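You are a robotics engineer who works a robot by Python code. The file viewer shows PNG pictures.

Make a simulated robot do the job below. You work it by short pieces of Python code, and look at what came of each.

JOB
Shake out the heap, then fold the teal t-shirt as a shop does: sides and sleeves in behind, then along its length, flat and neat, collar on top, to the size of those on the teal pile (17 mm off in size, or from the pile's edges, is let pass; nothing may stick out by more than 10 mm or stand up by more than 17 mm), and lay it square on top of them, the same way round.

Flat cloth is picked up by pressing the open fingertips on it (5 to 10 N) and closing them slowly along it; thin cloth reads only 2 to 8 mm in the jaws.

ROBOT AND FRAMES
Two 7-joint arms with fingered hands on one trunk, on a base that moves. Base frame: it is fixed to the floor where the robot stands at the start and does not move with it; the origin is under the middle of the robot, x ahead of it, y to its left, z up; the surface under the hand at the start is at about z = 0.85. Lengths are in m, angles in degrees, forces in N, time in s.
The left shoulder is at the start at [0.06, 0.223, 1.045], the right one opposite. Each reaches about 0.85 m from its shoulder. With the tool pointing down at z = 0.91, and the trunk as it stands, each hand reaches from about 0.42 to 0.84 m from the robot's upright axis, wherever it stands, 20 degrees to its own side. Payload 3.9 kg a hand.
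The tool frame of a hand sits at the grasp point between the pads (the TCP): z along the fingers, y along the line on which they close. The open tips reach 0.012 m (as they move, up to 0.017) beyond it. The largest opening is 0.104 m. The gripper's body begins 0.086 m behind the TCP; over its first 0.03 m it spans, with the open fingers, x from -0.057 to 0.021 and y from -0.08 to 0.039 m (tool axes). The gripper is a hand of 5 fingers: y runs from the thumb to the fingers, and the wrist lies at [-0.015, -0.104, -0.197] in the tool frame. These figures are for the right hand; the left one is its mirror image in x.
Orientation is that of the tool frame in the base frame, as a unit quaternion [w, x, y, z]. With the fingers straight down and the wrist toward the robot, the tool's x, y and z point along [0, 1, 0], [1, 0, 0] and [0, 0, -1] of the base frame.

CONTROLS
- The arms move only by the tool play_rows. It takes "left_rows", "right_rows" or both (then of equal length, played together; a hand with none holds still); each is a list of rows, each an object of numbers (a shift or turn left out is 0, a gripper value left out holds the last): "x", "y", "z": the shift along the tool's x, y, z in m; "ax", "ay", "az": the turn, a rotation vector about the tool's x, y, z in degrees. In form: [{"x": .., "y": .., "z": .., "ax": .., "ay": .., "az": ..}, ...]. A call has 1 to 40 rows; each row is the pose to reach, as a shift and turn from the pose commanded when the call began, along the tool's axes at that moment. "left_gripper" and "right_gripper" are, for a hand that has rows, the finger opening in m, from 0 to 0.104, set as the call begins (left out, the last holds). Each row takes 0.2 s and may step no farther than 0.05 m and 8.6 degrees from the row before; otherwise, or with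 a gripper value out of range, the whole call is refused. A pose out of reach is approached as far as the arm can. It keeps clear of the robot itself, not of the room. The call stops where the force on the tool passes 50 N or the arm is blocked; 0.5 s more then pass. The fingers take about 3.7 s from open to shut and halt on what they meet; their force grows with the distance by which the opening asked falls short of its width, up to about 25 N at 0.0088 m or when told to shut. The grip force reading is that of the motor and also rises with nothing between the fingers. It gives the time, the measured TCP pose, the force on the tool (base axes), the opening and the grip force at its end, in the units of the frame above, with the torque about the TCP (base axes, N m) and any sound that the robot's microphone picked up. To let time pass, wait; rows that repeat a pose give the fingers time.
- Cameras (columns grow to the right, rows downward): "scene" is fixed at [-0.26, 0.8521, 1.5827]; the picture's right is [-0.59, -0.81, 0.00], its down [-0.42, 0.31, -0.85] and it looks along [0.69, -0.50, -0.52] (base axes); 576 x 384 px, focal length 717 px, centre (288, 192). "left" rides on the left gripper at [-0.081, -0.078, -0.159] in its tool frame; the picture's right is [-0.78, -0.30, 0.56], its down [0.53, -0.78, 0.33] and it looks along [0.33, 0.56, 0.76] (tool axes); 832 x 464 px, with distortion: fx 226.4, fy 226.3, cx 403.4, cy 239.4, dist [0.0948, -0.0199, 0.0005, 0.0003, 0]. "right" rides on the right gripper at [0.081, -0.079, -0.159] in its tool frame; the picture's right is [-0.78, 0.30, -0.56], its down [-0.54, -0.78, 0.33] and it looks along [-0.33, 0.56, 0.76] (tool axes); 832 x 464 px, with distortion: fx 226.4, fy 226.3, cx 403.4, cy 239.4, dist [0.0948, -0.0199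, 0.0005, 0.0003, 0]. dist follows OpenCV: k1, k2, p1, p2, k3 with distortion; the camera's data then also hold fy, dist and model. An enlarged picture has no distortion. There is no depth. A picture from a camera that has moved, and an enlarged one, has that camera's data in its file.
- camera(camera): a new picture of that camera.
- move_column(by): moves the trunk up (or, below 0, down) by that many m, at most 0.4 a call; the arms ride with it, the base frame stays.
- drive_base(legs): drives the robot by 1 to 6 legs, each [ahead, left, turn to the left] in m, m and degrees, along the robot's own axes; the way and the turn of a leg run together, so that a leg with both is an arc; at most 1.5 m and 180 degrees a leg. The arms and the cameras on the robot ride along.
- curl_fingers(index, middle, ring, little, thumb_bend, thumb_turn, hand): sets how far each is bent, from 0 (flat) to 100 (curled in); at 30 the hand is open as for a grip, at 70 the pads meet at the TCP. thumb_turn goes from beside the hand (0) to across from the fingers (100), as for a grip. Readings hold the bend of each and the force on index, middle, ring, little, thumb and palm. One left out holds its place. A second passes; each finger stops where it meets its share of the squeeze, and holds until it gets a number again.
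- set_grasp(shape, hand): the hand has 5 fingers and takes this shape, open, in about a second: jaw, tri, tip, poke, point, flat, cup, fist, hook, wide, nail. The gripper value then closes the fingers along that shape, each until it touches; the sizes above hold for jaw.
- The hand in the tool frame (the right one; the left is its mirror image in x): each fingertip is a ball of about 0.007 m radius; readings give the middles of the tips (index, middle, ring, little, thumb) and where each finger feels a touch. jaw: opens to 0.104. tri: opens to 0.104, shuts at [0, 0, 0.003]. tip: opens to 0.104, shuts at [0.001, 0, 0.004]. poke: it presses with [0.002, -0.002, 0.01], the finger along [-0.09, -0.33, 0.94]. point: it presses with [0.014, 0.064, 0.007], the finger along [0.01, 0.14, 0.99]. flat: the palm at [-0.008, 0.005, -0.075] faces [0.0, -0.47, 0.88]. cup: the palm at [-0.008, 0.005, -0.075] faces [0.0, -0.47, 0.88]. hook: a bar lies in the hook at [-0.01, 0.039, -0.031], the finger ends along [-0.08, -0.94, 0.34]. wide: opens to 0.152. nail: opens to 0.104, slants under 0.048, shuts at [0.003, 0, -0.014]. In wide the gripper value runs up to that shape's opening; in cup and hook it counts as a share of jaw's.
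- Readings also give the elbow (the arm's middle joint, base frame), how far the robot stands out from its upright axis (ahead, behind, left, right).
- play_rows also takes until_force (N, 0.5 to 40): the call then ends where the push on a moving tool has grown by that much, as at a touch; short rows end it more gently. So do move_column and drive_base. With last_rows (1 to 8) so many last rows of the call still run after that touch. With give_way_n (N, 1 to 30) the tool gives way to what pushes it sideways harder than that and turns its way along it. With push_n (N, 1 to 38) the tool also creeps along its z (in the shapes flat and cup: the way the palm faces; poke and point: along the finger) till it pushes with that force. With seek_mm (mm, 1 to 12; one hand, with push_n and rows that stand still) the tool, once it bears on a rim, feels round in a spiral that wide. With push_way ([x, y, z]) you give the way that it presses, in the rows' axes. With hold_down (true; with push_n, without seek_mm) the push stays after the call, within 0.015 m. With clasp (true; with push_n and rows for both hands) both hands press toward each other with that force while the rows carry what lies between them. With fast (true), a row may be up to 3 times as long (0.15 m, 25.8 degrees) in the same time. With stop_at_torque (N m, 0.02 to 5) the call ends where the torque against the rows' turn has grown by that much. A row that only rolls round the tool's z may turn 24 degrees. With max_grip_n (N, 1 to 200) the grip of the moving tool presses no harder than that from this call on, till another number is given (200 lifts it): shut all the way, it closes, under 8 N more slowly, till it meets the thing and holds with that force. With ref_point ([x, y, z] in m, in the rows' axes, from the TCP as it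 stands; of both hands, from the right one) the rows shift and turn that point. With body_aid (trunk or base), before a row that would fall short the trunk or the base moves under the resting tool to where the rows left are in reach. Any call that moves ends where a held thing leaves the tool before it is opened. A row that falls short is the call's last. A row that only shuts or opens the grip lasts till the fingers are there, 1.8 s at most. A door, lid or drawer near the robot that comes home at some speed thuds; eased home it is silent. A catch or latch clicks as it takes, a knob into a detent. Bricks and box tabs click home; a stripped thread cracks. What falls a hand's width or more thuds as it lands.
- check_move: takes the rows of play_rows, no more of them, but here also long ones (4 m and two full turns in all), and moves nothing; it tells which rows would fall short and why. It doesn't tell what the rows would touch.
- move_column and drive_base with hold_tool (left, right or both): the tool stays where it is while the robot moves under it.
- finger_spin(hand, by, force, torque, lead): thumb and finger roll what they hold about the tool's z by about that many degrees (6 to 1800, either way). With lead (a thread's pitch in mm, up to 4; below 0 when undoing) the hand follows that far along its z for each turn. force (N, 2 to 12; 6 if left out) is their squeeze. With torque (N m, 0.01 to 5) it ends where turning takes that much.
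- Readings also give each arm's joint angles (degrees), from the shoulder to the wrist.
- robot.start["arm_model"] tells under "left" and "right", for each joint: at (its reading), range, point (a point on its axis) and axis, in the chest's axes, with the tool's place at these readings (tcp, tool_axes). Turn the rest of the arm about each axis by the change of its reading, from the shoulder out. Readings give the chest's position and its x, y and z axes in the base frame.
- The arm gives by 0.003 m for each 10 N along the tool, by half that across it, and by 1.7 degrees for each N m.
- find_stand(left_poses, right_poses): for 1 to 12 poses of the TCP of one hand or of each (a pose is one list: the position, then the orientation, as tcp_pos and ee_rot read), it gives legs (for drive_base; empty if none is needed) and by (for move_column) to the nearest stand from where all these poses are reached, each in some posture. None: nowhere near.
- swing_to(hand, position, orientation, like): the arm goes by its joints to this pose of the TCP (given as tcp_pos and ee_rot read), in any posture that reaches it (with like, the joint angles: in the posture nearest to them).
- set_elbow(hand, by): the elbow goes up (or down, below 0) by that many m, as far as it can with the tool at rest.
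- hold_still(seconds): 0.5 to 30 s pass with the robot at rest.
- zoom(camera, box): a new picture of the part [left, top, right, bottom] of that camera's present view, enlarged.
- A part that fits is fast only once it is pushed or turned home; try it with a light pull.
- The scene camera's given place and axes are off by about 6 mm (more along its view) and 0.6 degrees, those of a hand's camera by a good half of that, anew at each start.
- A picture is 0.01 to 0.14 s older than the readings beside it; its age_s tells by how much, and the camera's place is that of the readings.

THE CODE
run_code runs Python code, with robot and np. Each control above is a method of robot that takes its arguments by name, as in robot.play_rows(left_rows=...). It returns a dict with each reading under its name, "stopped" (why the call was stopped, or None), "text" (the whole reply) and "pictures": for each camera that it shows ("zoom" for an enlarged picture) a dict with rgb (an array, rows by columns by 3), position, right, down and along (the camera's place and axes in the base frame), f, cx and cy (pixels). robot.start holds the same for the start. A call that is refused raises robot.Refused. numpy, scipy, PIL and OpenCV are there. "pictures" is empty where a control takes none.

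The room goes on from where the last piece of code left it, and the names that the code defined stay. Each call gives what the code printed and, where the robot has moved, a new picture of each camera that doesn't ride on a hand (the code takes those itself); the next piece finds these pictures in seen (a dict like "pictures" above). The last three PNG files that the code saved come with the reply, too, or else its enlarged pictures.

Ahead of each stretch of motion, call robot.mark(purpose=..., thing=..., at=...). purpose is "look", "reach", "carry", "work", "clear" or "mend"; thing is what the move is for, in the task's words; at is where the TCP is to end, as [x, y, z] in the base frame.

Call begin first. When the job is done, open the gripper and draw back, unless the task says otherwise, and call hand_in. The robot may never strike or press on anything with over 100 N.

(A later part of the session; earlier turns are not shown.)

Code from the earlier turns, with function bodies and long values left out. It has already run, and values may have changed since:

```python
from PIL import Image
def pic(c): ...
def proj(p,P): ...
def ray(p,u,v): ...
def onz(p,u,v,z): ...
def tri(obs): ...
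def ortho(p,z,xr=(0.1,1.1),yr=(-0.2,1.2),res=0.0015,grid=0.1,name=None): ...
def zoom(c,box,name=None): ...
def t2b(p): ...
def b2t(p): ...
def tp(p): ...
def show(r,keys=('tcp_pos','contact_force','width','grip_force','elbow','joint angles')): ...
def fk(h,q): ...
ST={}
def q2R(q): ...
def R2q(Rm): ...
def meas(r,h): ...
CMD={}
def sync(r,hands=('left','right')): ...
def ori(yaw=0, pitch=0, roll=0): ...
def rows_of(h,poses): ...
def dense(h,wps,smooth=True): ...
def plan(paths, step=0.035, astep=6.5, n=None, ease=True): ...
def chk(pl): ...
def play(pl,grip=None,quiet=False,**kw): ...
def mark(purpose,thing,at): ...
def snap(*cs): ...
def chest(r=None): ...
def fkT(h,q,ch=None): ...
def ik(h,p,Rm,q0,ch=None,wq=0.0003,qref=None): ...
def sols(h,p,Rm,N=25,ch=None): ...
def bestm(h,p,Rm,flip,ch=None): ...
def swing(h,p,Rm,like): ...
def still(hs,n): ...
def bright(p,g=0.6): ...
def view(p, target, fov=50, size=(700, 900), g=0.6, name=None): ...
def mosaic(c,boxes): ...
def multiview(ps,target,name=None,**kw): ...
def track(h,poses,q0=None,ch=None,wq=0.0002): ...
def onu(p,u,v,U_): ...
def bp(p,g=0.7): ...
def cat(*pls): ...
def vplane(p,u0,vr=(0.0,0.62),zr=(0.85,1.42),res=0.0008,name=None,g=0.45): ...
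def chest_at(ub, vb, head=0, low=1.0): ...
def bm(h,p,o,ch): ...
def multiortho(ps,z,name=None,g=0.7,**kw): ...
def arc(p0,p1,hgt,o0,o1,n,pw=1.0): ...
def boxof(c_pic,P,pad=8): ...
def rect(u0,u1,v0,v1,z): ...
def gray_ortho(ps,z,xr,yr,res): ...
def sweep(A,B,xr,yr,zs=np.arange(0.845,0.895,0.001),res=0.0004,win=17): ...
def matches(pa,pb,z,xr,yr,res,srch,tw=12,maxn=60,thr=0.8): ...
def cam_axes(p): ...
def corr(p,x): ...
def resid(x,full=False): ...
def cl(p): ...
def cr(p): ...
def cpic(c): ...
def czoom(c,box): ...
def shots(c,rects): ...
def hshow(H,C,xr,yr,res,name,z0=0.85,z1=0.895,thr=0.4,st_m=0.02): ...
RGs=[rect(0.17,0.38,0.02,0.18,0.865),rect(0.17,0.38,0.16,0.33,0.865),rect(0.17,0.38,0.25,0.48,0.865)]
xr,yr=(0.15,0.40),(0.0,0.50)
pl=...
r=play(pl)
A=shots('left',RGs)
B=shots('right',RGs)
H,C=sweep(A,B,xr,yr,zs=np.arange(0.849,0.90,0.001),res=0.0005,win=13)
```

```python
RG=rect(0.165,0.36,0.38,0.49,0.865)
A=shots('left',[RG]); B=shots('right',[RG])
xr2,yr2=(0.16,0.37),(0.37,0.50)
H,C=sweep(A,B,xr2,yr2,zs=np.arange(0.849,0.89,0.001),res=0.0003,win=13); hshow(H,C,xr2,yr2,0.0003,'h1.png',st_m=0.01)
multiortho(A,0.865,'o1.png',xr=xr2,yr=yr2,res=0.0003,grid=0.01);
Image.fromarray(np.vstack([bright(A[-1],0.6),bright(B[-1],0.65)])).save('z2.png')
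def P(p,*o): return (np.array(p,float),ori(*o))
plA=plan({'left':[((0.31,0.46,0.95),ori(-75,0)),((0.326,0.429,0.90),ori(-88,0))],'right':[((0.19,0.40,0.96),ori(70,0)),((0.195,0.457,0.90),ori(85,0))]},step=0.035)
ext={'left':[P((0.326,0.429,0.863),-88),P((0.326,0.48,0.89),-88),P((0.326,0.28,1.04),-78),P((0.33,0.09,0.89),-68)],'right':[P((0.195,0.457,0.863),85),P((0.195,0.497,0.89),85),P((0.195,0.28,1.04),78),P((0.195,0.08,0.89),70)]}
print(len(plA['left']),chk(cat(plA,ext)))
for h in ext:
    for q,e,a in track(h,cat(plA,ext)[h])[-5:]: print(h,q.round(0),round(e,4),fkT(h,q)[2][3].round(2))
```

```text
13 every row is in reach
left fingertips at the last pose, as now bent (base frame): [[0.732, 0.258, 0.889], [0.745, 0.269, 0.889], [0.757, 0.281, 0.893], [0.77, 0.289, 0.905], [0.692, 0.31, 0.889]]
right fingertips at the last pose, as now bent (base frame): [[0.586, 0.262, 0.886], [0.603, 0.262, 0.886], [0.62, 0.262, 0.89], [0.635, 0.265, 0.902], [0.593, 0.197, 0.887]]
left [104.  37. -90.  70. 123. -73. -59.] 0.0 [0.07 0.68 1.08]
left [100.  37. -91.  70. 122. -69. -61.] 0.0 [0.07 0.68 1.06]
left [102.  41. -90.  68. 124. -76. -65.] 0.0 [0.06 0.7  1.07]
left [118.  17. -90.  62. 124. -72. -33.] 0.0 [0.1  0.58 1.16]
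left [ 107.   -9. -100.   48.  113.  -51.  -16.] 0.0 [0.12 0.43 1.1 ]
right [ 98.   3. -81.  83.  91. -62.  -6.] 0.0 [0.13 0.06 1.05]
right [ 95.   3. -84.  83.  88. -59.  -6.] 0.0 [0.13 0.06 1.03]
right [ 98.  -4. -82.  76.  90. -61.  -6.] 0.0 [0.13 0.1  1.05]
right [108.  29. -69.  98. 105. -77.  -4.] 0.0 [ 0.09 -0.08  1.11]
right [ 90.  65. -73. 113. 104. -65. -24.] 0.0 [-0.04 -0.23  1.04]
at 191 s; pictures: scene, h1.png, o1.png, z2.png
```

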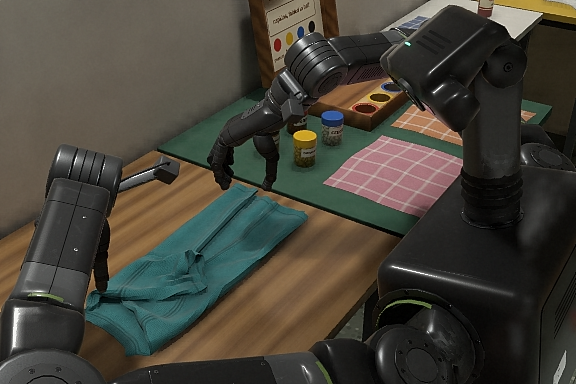

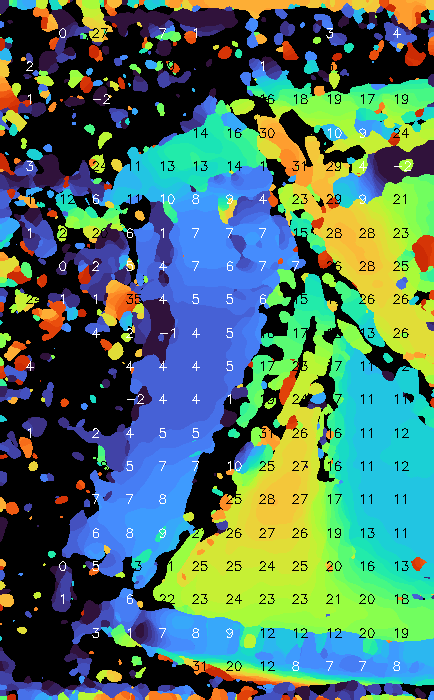

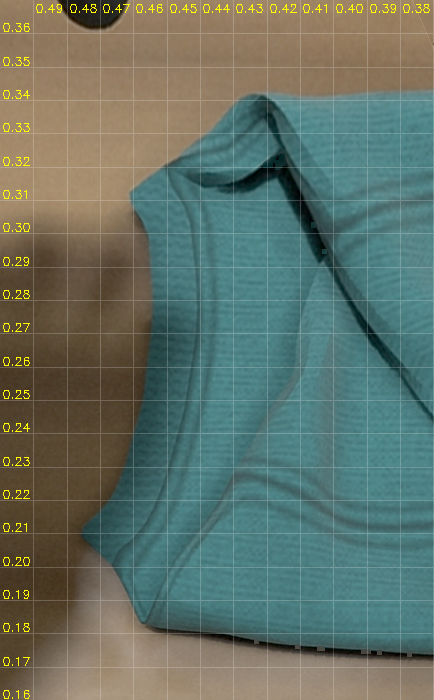

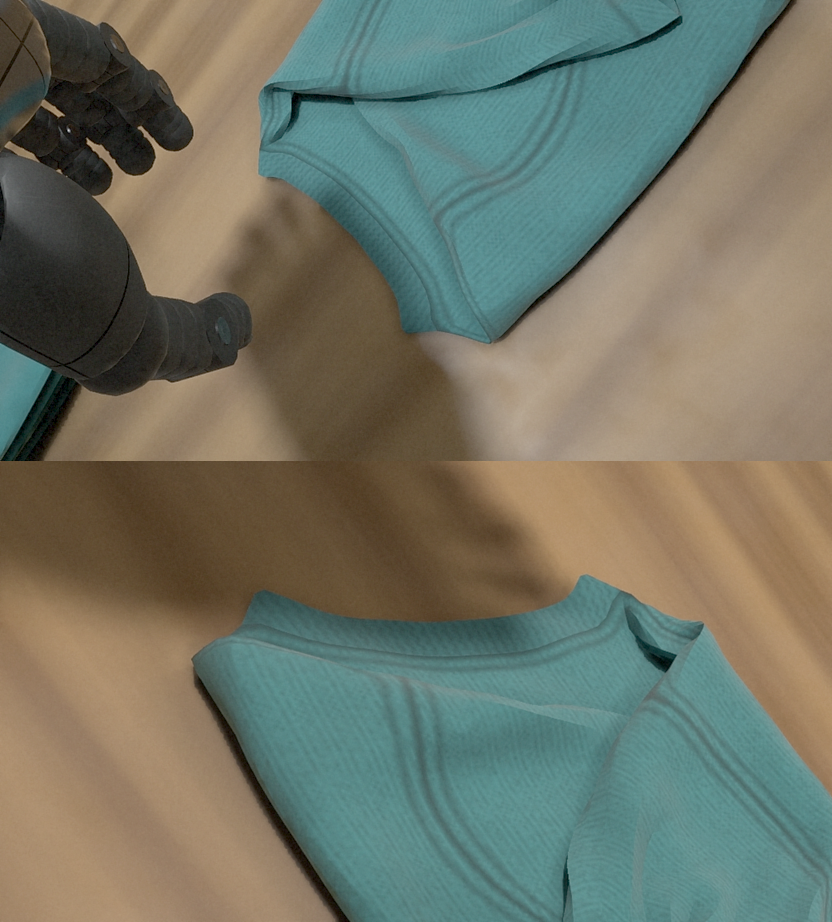

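```python
mark('reach','shoulders of the teal t-shirt',(0.326,0.428,0.863))
plA=plan({'left':[((0.31,0.46,0.95),ori(-75,0)),((0.326,0.428,0.905),ori(-88,0))],'right':[((0.19,0.40,0.96),ori(70,0)),((0.196,0.457,0.905),ori(87,0))]},step=0.035)
r=play(plA,grip={'left':0.043,'right':0.038}); sync(r)
L3,R3=cpic('left'),cpic('right')
Image.fromarray(bright(L3,0.7)).save('left.png');Image.fromarray(bright(R3,0.7)).save('right.png')
```

```text
t 194.2 stopped None base [0.0993, 0.257, 20.7] [-0.256  0.28 ]
  left tcpT [0.3263 0.4276 0.9062] F [-0.2 -0.3  0.1] w 0.0429 g 0.0 elbT [0.07 0.68 1.08] [104.3, 36.7, -90.2, 70.8, 123.6, -72.4, -58.2]
  right tcpT [0.1939 0.4572 0.9049] F [ 0.6 -0.6 -0.1] w 0.0372 g 0.1 elbT [0.13 0.06 1.06] [98.4, 3.2, -80.7, 83.2, 93.0, -62.2, -8.2]
at 194 s; pictures: scene, left.png, right.png
```

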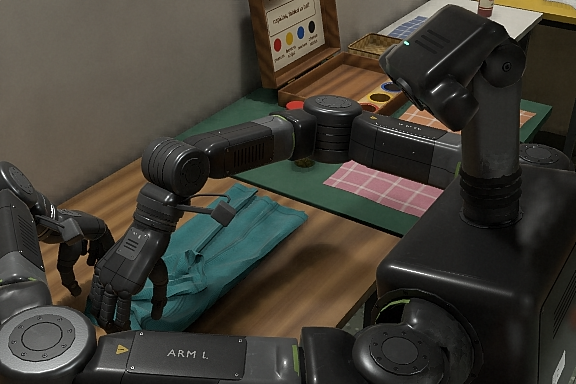

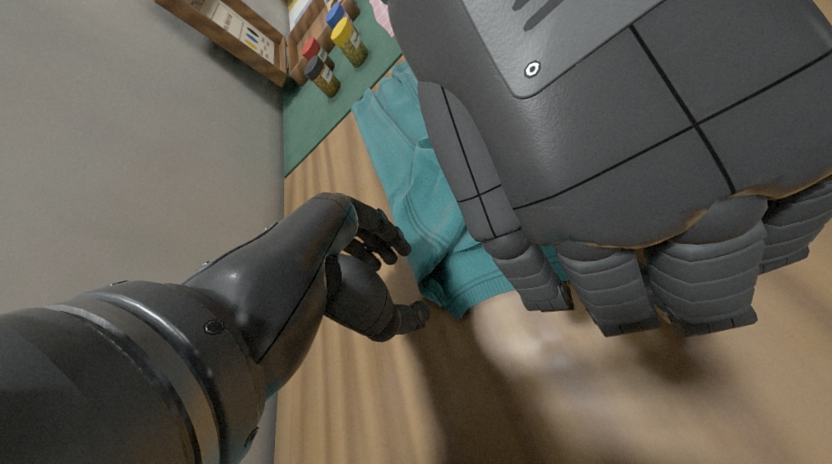

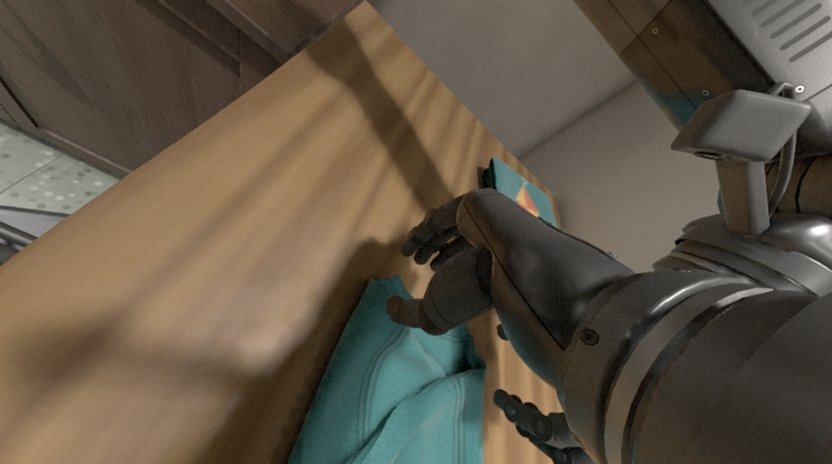

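```python
pl=plan({'left':[((0.326,0.428,0.868),ori(-88,0))],'right':[((0.196,0.457,0.868),ori(87,0))]},n=4,ease=False)
r=play(pl)
mark('work','shoulders of the teal t-shirt',(0.326,0.428,0.863))
r=play(still(['left','right'],4),push_n=6)
La,Ra=cpic('left'),cpic('right')
r=play(still(['left','right'],4),grip={'left':0.0,'right':0.0},push_n=6)
zl=czoom('left',[340,190,560,350]); zr=czoom('right',[290,200,490,350])
Image.fromarray(np.vstack([bright(zl,0.55),bright(zr,0.55)])).save('z1.png')
Image.fromarray(np.vstack([bright(La)[150:380],bright(Ra)[150:380]])).save('v1.png')
```

```text
t 195.5 stopped None base [0.0993, 0.257, 20.7] [-0.256  0.28 ]
  left tcpT [0.326  0.4285 0.8677] F [-0.  -0.4  0.7] w 0.0429 g 0.1 elbT [0.07 0.68 1.06] [100.4, 36.6, -90.5, 70.7, 122.0, -70.1, -59.0]
  right tcpT [0.1968 0.4572 0.8681] F [ 0.7  0.1 -0.2] w 0.0372 g 0.1 elbT [0.13 0.06 1.04] [95.4, 3.5, -83.5, 83.2, 90.8, -58.9, -9.1]
left off target by [ 0.0003 -0.0003 -0.0031]
right off target by [ 0.0004  0.0001 -0.0034]
t 196.9 stopped None base [0.0993, 0.257, 20.7] [-0.256  0.28 ]
  left tcpT [0.3263 0.4277 0.8649] F [ 0.4 -0.   5.2] w 0.0432 g 0.1 elbT [0.07 0.68 1.06] [99.8, 36.5, -90.2, 70.4, 121.9, -69.7, -59.5]
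  right tcpT [0.1964 0.4571 0.8646] F [ 0.4 -0.1  6.8] w 0.0363 g 0.0 elbT [0.13 0.06 1.04] [95.0, 3.4, -83.7, 82.9, 90.6, -58.8, -9.3]
left off target by [-0.0002 -0.0003 -0.0006]
right off target by [ 0.0003 -0.0001 -0.0003]
t 200.0 stopped None base [0.0993, 0.257, 20.7] [-0.256  0.28 ]
  left tcpT [0.3261 0.4273 0.8643] F [ 0.  -1.4  3.8] w 0.0 g 25.2 elbT [0.07 0.68 1.06] [99.8, 36.5, -90.2, 70.5, 121.8, -69.8, -59.3]
  right tcpT [0.1967 0.457  0.8643] F [ 0.2 -2.   5.5] w 0.0 g 24.7 elbT [0.13 0.06 1.04] [94.9, 3.4, -83.7, 83.0, 90.4, -58.7, -9.3]
at 200 s; pictures: scene, z1.png, v1.png
```

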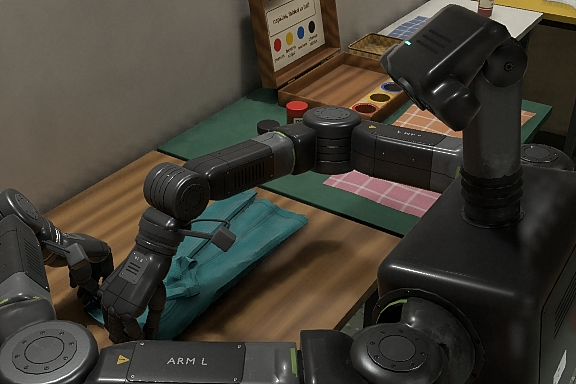

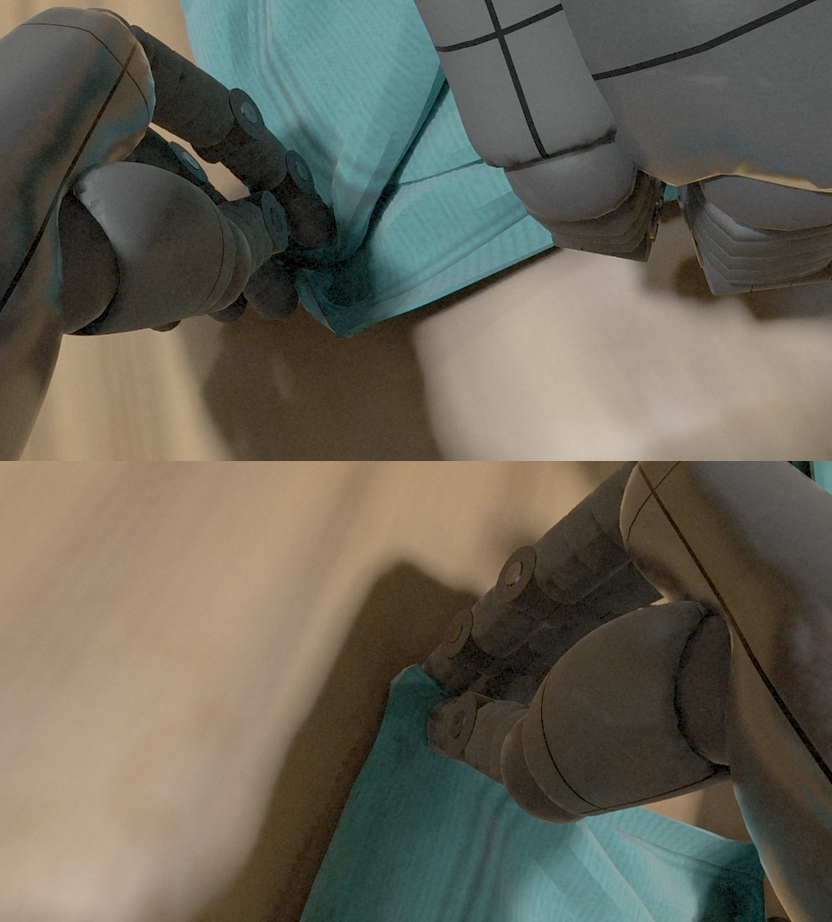

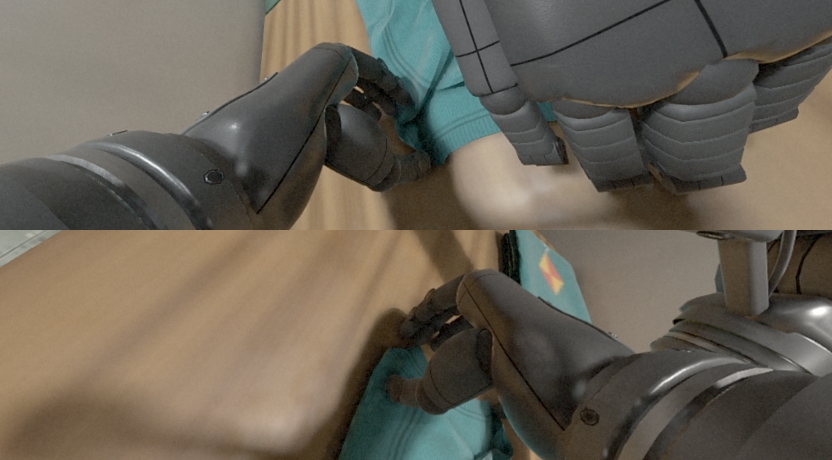

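```python
print(r['left_fingertips'],r['left_bend']); print(r['right_fingertips'])
mark('work','teal t-shirt',(0.327,0.475,0.895))
pl=plan({'left':[((0.326,0.434,0.888),ori(-88,0)),((0.327,0.472,0.898),ori(-88,0))],'right':[((0.1965,0.461,0.888),ori(87,0)),((0.196,0.487,0.898),ori(87,0))]},step=0.015)
r=play(pl); sync(r); print(r['left_fingertips'])
L3,R3=cpic('left'),cpic('right')
zl=czoom('left',[340,190,560,350]); zr=czoom('right',[290,200,490,350])
Image.fromarray(np.vstack([bright(zl,0.55),bright(zr,0.55)])).save('z1.png')
Image.fromarray(np.vstack([bright(L3),bright(R3)])).save('v1.png')
```

```text
[[-0.0068, 0.0087, 0.0036], [0.0107, -0.0072, -0.0005], [0.0279, 0.0007, 0.0], [0.0427, 0.0009, -0.011], [0.0019, 0.0144, -0.0032]] [70.0, 74.0, 72.0, 72.0, 70.0, 100.0]
[[0.0063, 0.0021, 0.0043], [-0.0122, 0.0032, 0.003], [-0.0283, -0.0002, 0.0001], [-0.043, 0.0015, -0.013], [-0.0005, -0.009, 0.0028]]
t 202.1 stopped None base [0.0993, 0.257, 20.7] [-0.256  0.28 ]
  left tcpT [0.3273 0.4733 0.8952] F [-0.4 -0.5  0.2] w 0.0 g 2.4 elbT [0.06 0.7  1.07] [101.7, 40.4, -87.3, 68.8, 122.5, -76.3, -62.6]
  right tcpT [0.196  0.4864 0.8956] F [ 0.3 -0.4 -0.4] w 0.0 g 25.0 elbT [0.13 0.09 1.06] [99.4, -2.0, -83.3, 76.9, 94.7, -60.3, -9.4]
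[[-0.008, 0.0083, 0.0053], [0.0101, -0.0071, -0.0034], [0.0278, 0.0034, -0.0001], [0.0415, 0.0061, -0.0118], [0.0008, 0.0087, -0.0058]]
at 202 s; pictures: scene, z1.png, v1.png
```

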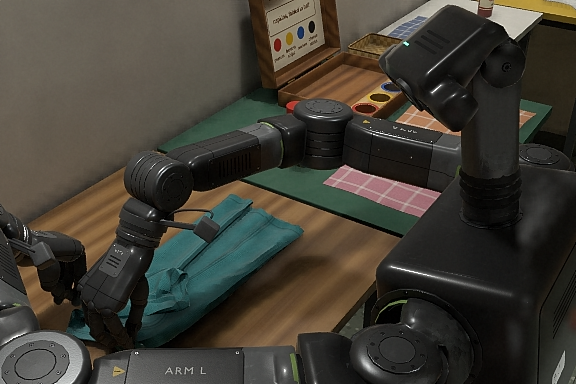

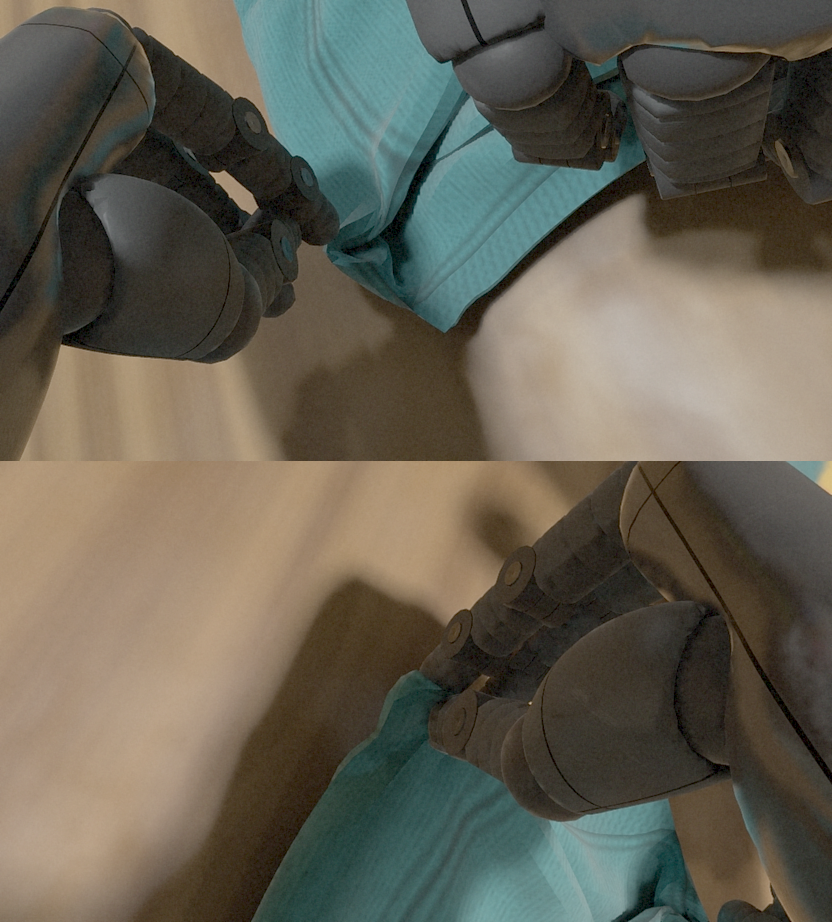

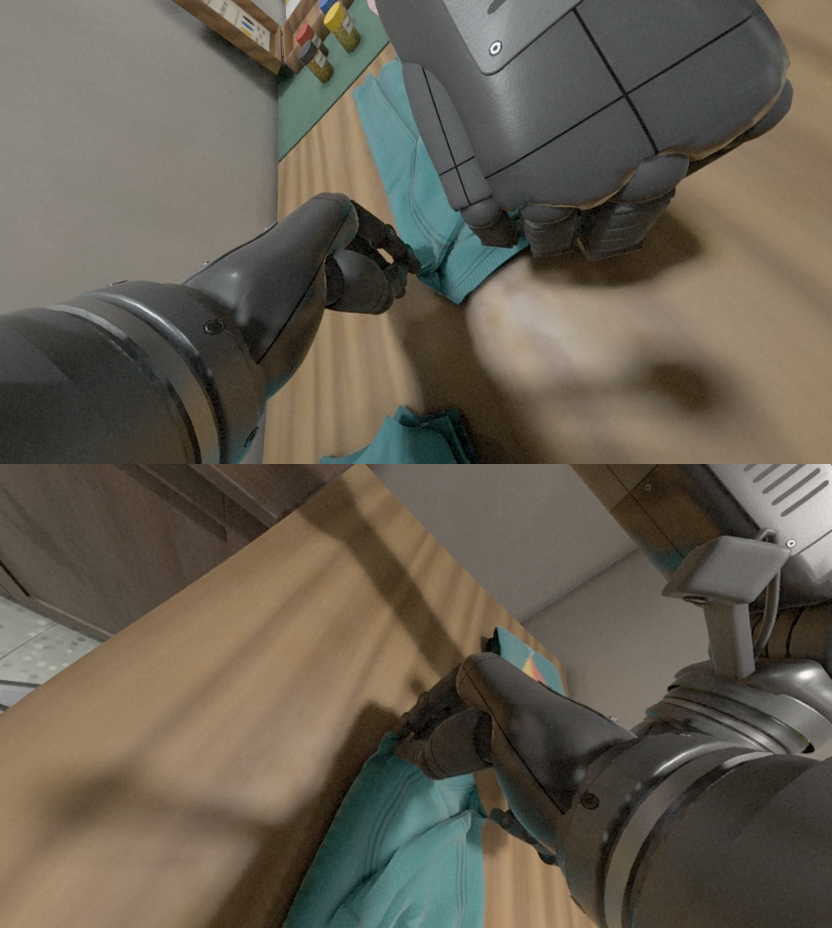

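```python
mark('mend','far shoulder of the teal t-shirt',(0.327,0.465,0.905))
pl=plan({'left':[((0.328,0.468,0.905),ori(-88,0))]},n=8,ease=False)
r=play(pl,grip={'left':0.042}); sync(r); print(r['left_fingertips'],r['left_bend'])
RG=rect(0.26,0.37,0.37,0.51,0.865)
A=shots('left',[RG])
multiortho(A,0.862,'o1.png',xr=(0.24,0.40),yr=(0.34,0.53),res=0.0003,grid=0.01);
Image.fromarray(bright(A[-1],0.55)).save('z1.png')
zs=czoom('scene',[30,260,200,384]); Image.fromarray(bright(zs,0.55)).save('z2.png')
```

```text
t 204.0 stopped None base [0.0993, 0.257, 20.7] [-0.256  0.28 ]
  left tcpT [0.3272 0.4676 0.9053] F [-0.3 -0.5 -0.1] w 0.0432 g 0.1 elbT [0.06 0.7  1.08] [103.5, 39.8, -88.7, 68.8, 123.7, -76.2, -61.9]
  right tcpT [0.196  0.4873 0.8956] F [ 0.2 -0.6 -0.5] w 0.0 g 25.2 elbT [0.13 0.09 1.06] [99.4, -2.1, -83.3, 76.8, 94.6, -60.3, -9.3]
[[-0.0061, 0.0287, 0.0036], [0.0113, 0.0288, 0.0045], [0.0281, 0.0281, 0.0005], [0.0427, 0.0316, -0.0123], [0.0008, -0.0292, 0.0032]] [54.0, 54.0, 54.0, 54.0, 54.0, 100.0]
at 204 s; pictures: scene, o1.png, z1.png, z2.png
```

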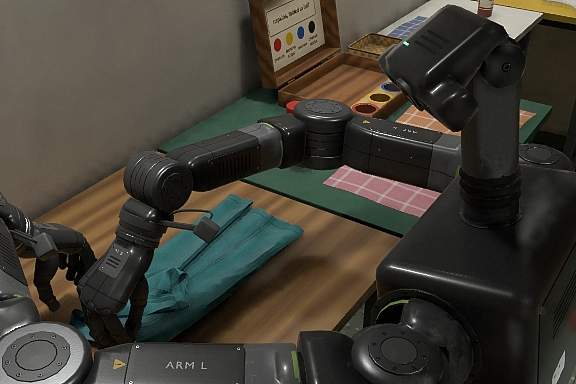

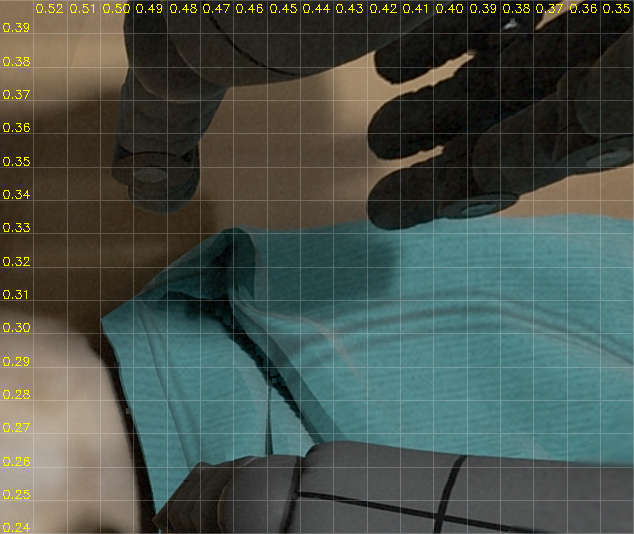

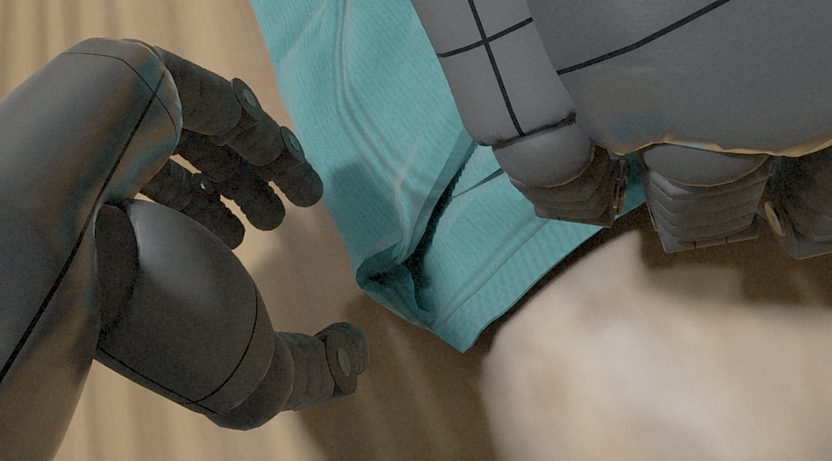

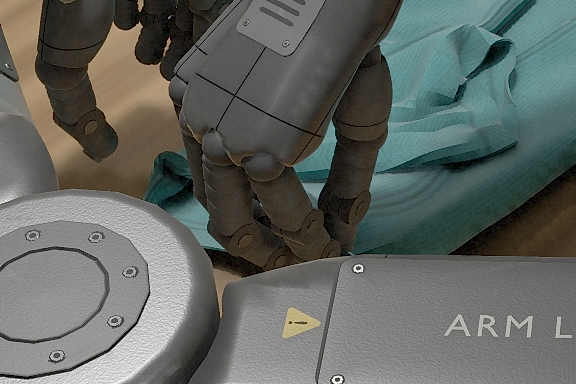

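```python
import inspect
print(CMD)
from PIL import Image
L=cpic('left'); Rr=cpic('right')
Image.fromarray(bright(L,1.0) if isinstance(bright(L,1.0),np.ndarray) else L['rgb']).save('l.png')
Image.fromarray(Rr['rgb']).save('r.png')
```

```text
{'left': (array([0.3272, 0.4676, 0.9053]), array([[ 0.9995,  0.0311,  0.    ],
       [ 0.0311, -0.9995,  0.    ],
       [ 0.    ,  0.    , -1.    ]])), 'right': (array([0.196 , 0.4873, 0.8956]), array([[-0.9987,  0.05  , -0.0075],
       [ 0.0501,  0.9987, -0.0066],
       [ 0.0072, -0.007 , -1.    ]]))}
at 204 s; pictures: l.png, r.png
```

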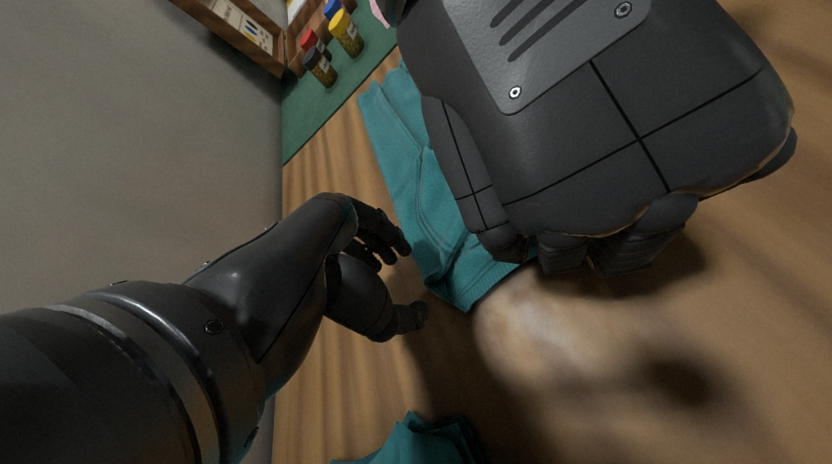

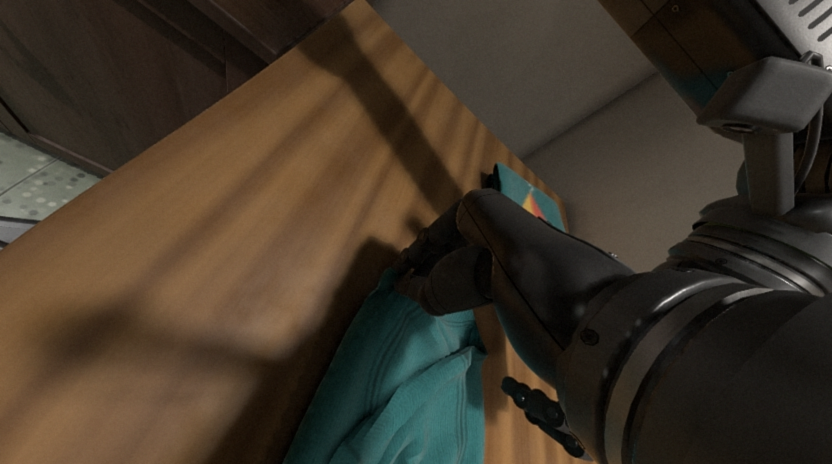

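```python
ps=shots('left',[rect(0.22,0.38,0.38,0.54,0.86)])
multiortho(ps,0.858,'o.png',xr=(0.15,0.42),yr=(0.3,0.58),res=0.0004,grid=0.02)
Image.fromarray(bright(ps[-1],0.7)).save('z.png')
S=cpic('scene'); Image.fromarray(S['rgb']).resize((1152,768)).save('s.png')
r=ST['r']; print(r['left_fingertips'],r['right_fingertips'],r['right_width'],r['right_grip_force'])
pl=plan({'left':[P((0.314,0.463,0.885),-88,0),P((0.314,0.463,0.868),-88,0)]},step=0.015)
print(chk(pl))
```

```text
[[-0.0061, 0.0287, 0.0036], [0.0113, 0.0288, 0.0045], [0.0281, 0.0281, 0.0005], [0.0427, 0.0316, -0.0123], [0.0008, -0.0292, 0.0032]] [[0.0068, 0.0029, 0.0039], [-0.0122, 0.0032, 0.003], [-0.0276, -0.0012, 0.0008], [-0.043, 0.0015, -0.013], [-0.0012, -0.0085, 0.0025]] 0.0 25.2
every row is in reach
left fingertips at the last pose, as now bent (base frame): [[0.574, 0.602, 0.864], [0.589, 0.609, 0.864], [0.605, 0.615, 0.868], [0.62, 0.618, 0.88], [0.557, 0.657, 0.865]]
at 204 s; pictures: scene, o.png, z.png, s.png
```

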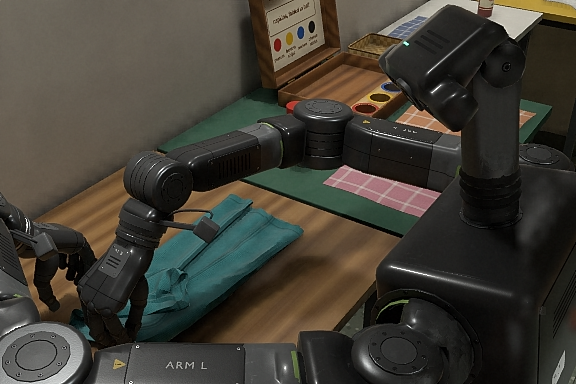

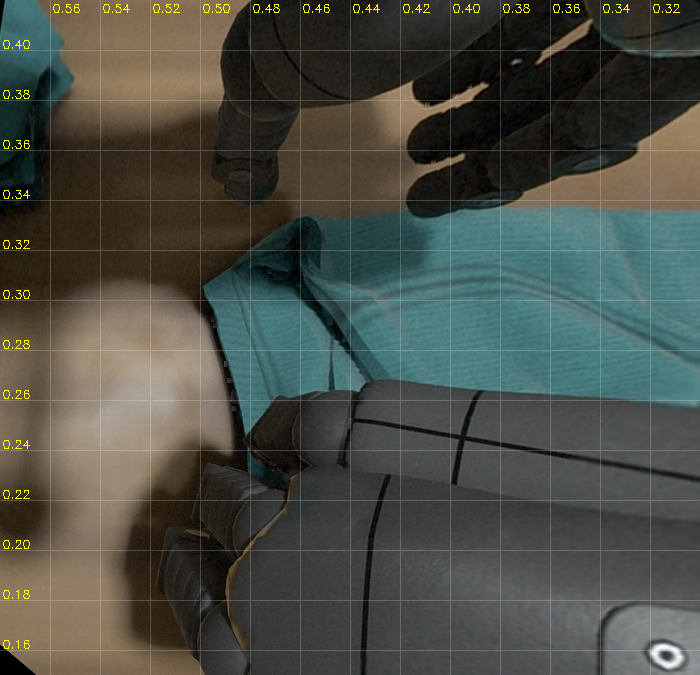

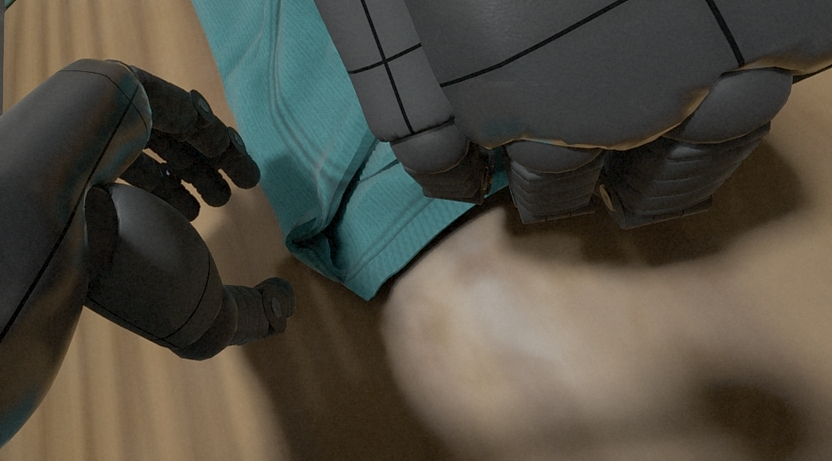

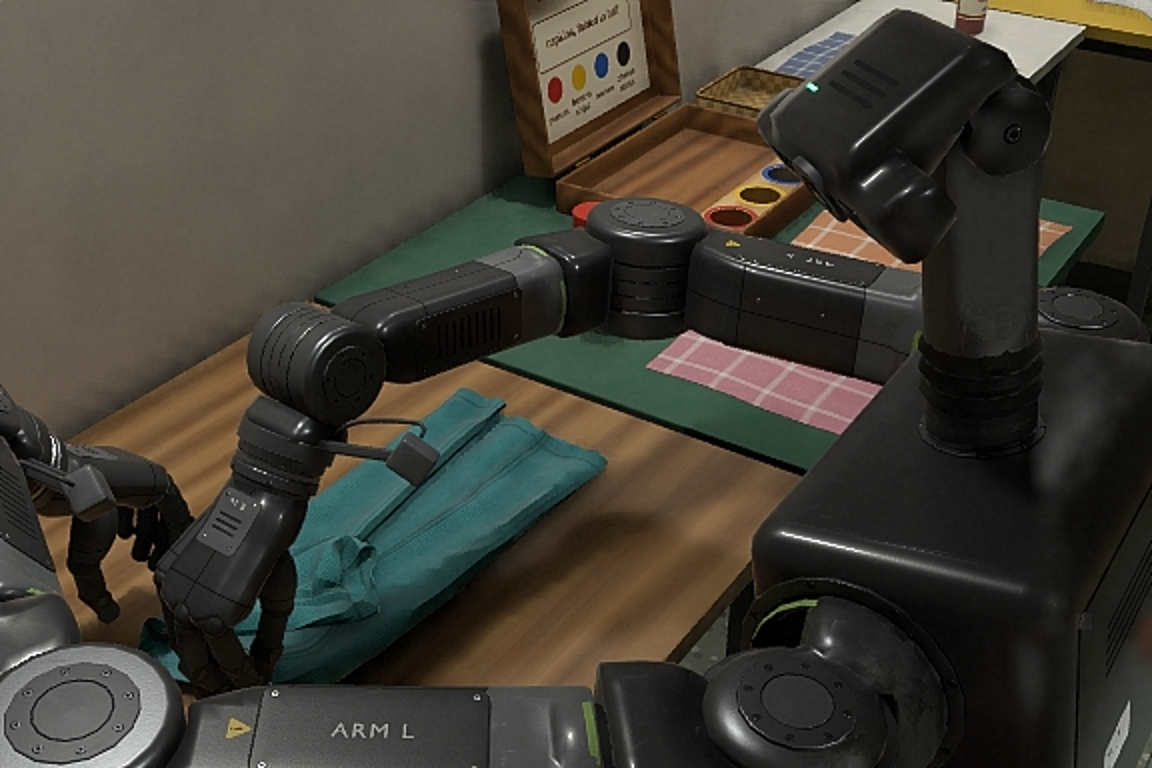

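```python
mark('reach','teal t-shirt, far shoulder',(0.314,0.460,0.863))
pl=plan({'left':[P((0.315,0.461,0.884),-88,0),P((0.314,0.460,0.868),-88,0)]},step=0.014)
r=play(pl,grip={'left':0.039})
r=play(still(['left'],4),push_n=6)
print(r['left_fingertips'])
r=play(still(['left'],5),grip={'left':0.0},push_n=6,max_grip_n=10)
print(r['left_fingertips']); print(r['text'][-600:])
ps=shots('left',[rect(0.25,0.37,0.40,0.53,0.86)])
Image.fromarray(bright(ps[-1],0.6)).save('z.png')
```

```text
t 205.3 stopped None base [0.0993, 0.257, 20.7] [-0.256  0.28 ]
  left tcpT [0.3144 0.4602 0.8683] F [-0.3 -0.5  0.8] w 0.0411 g 0.0 elbT [0.06 0.71 1.06] [99.7, 42.0, -89.0, 74.7, 121.1, -71.0, -60.2]
  right tcpT [0.196  0.4873 0.8955] F [ 0.5 -0.5 -0.4] w 0.0 g 25.5 elbT [0.13 0.09 1.06] [99.4, -2.1, -83.3, 76.8, 94.6, -60.3, -9.3]
left off target by [ 0.0007 -0.0004 -0.0018]
t 206.7 stopped None base [0.0993, 0.257, 20.7] [-0.256  0.28 ]
  left tcpT [0.3147 0.4596 0.8662] F [-0.7  0.1  5.6] w 0.0393 g 0.0 elbT [0.06 0.71 1.06] [99.2, 41.9, -88.7, 74.4, 121.2, -70.7, -60.6]
  right tcpT [0.1959 0.4872 0.8954] F [ 0.5 -0.5 -0.5] w 0.0 g 24.6 elbT [0.13 0.09 1.06] [99.3, -2.2, -83.3, 76.6, 94.6, -60.3, -9.5]
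[[-0.0062, 0.0251, 0.0037], [0.0097, 0.0261, 0.0033], [0.0281, 0.0281, 0.0005], [0.0433, 0.0289, -0.0128], [-0.0006, -0.0277, 0.0028]]
left off target by [ 0.0002 -0.0003 -0.0001]
t 209.6 stopped None base [0.0993, 0.257, 20.7] [-0.256  0.28 ]
  left tcpT [0.3149 0.4593 0.8661] F [ 0.3 -1.2  6.2] w 0.0 g 10.3 elbT [0.06 0.71 1.06] [99.3, 41.9, -88.8, 74.6, 121.0, -70.6, -60.5]
  right tcpT [0.1958 0.4873 0.8955] F [ 0.8 -0.2 -0.4] w 0.0 g 24.4 elbT [0.13 0.09 1.06] [99.3, -2.2, -83.3, 76.6, 94.6, -60.3, -9.5]
[[-0.0063, 0.003, 0.0041], [0.0099, 0.0038, 0.0048], [0.0287, 0.0002, -0.001], [0.0426, 0.0005, -0.0126], [-0.0007, -0.0121, 0.0035]]
0.1, 0.0, 0.0, 0.1, 0.1, 0.1]
right_fingertips: [[0.0068, 0.0029, 0.0039], [-0.0122, 0.0032, 0.003], [-0.0286, -0.0001, 0.0002], [-0.043, 0.0015, -0.013], [-0.001, -0.0065, 0.0024]]
right_joint angles: [99.3, -2.2, -83.3, 76.6, 94.6, -60.3, -9.5]
right_elbow: [0.524, 0.216, 1.061]
left joints allow a turn about the tool's z of: [100.0, -60.0]
trunk travel left (down, up): [-0.181, 0.21]
robot x, y, heading: [0.0993, 0.257, 20.7]
stands out: [0.63, 0.42, 0.5, 0.28]
chest position: [0.1159, 0.2665, 1.063]
chest axes: [[0.923, 0.3498, -0.1601], [-0.3546, 0.935, -0.0014], [0.1493, 0.0581, 0.9871]]
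at 210 s; pictures: scene, z.png
```

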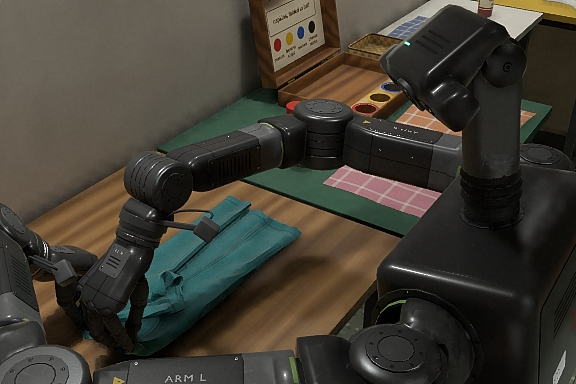

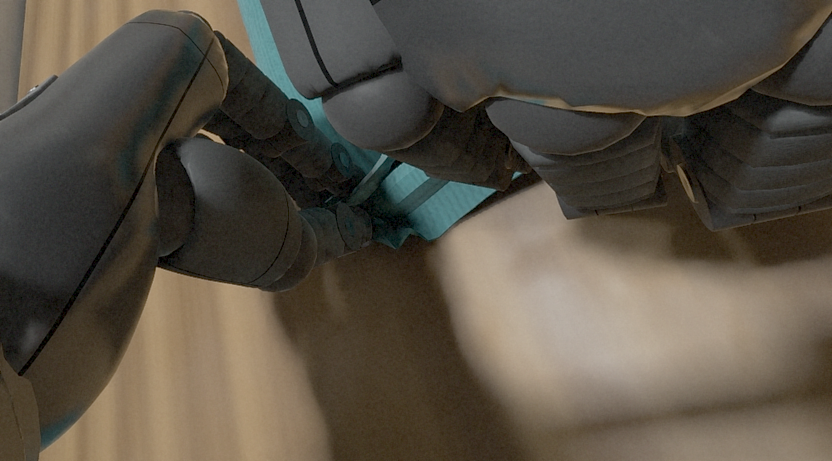

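```python
mark('work','teal t-shirt, fold along its length',(0.322,0.484,0.905))
pl=plan({'left':[P((0.316,0.465,0.885),-88,0),P((0.322,0.484,0.905),-88,0)],'right':[P((0.196,0.486,0.900),87,0),P((0.196,0.485,0.905),87,0)]},step=0.015)
r=play(pl); sync(r)
print(r['left_fingertips'],r['right_fingertips'])
psL=shots('left',[rect(0.15,0.38,0.03,0.35,0.86),rect(0.2,0.37,0.40,0.56,0.88)])
psR=shots('right',[rect(0.15,0.38,0.25,0.50,0.86)])
S=shots('scene',[rect(0.12,0.40,0.02,0.40,0.86)])
Image.fromarray(bright(psL[0],0.7)).save('l.png')
Image.fromarray(bright(psR[0],0.7)).save('r.png')
multiortho(S,0.858,'o.png',xr=(0.10,0.42),yr=(0.0,0.55),res=0.0005,grid=0.05)
```

```text
t 211.3 stopped None base [0.0993, 0.257, 20.7] [-0.256  0.28 ]
  left tcpT [0.3213 0.4843 0.9021] F [-0.6 -0.7  0. ] w 0.0 g 10.4 elbT [0.06 0.71 1.07] [102.0, 42.1, -86.9, 69.8, 122.5, -77.5, -61.9]
  right tcpT [0.1962 0.4848 0.9052] F [0.9 0.7 0.1] w 0.0 g 24.8 elbT [0.13 0.08 1.07] [101.0, -1.0, -84.3, 78.1, 95.8, -58.7, -8.5]
[[-0.0063, 0.003, 0.0041], [0.0099, 0.0038, 0.0048], [0.0287, 0.0002, -0.001], [0.0426, 0.0005, -0.0126], [-0.0007, -0.0121, 0.0035]] [[0.0068, 0.0029, 0.0039], [-0.0122, 0.0032, 0.003], [-0.0286, -0.0001, 0.0002], [-0.043, 0.0015, -0.013], [-0.001, -0.0065, 0.0024]]
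at 211 s; pictures: scene, l.png, r.png, o.png
```

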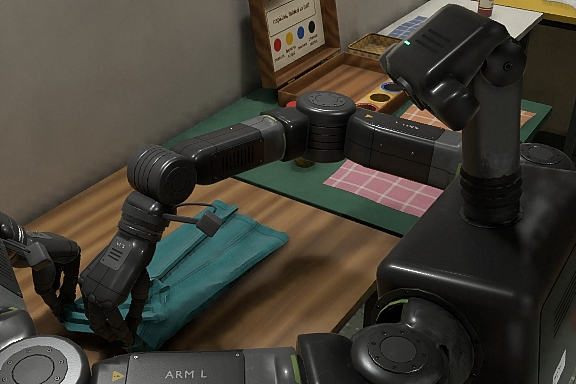

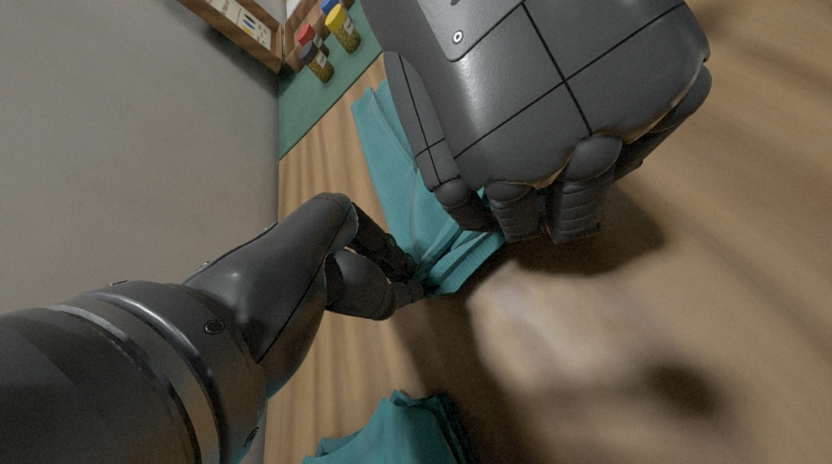

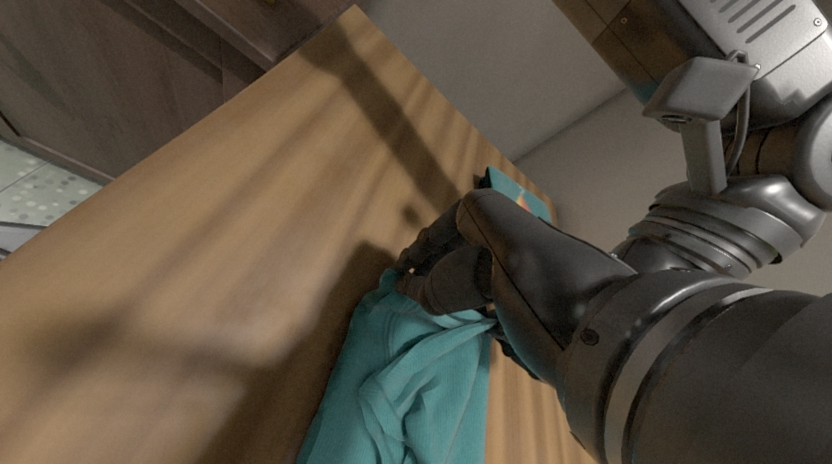

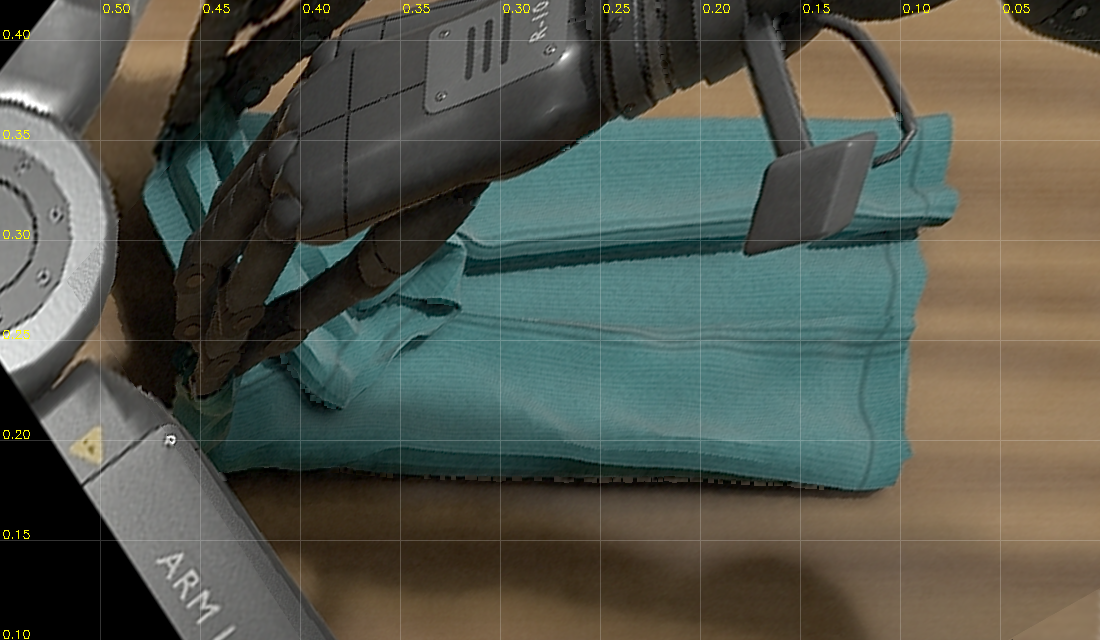

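```python
multiortho(psL[:2],0.856,'o.png',xr=(0.22,0.40),yr=(0.03,0.40),res=0.0004,grid=0.02)
Image.fromarray(bright(psL[2],0.6)).save('z.png')
multiortho(psR,0.858,'o2.png',xr=(0.12,0.40),yr=(0.25,0.56),res=0.0004,grid=0.02)
print(CMD)
```

```text
{'left': (array([0.3213, 0.4843, 0.9021]), array([[ 0.9992,  0.0394, -0.0076],
       [ 0.0394, -0.9992,  0.0033],
       [-0.0074, -0.0036, -1.    ]])), 'right': (array([0.1962, 0.4848, 0.9052]), array([[-0.9982,  0.0602,  0.0017],
       [ 0.0602,  0.9982,  0.0078],
       [-0.0012,  0.0079, -1.    ]]))}
at 211 s; pictures: o.png, z.png, o2.png
```

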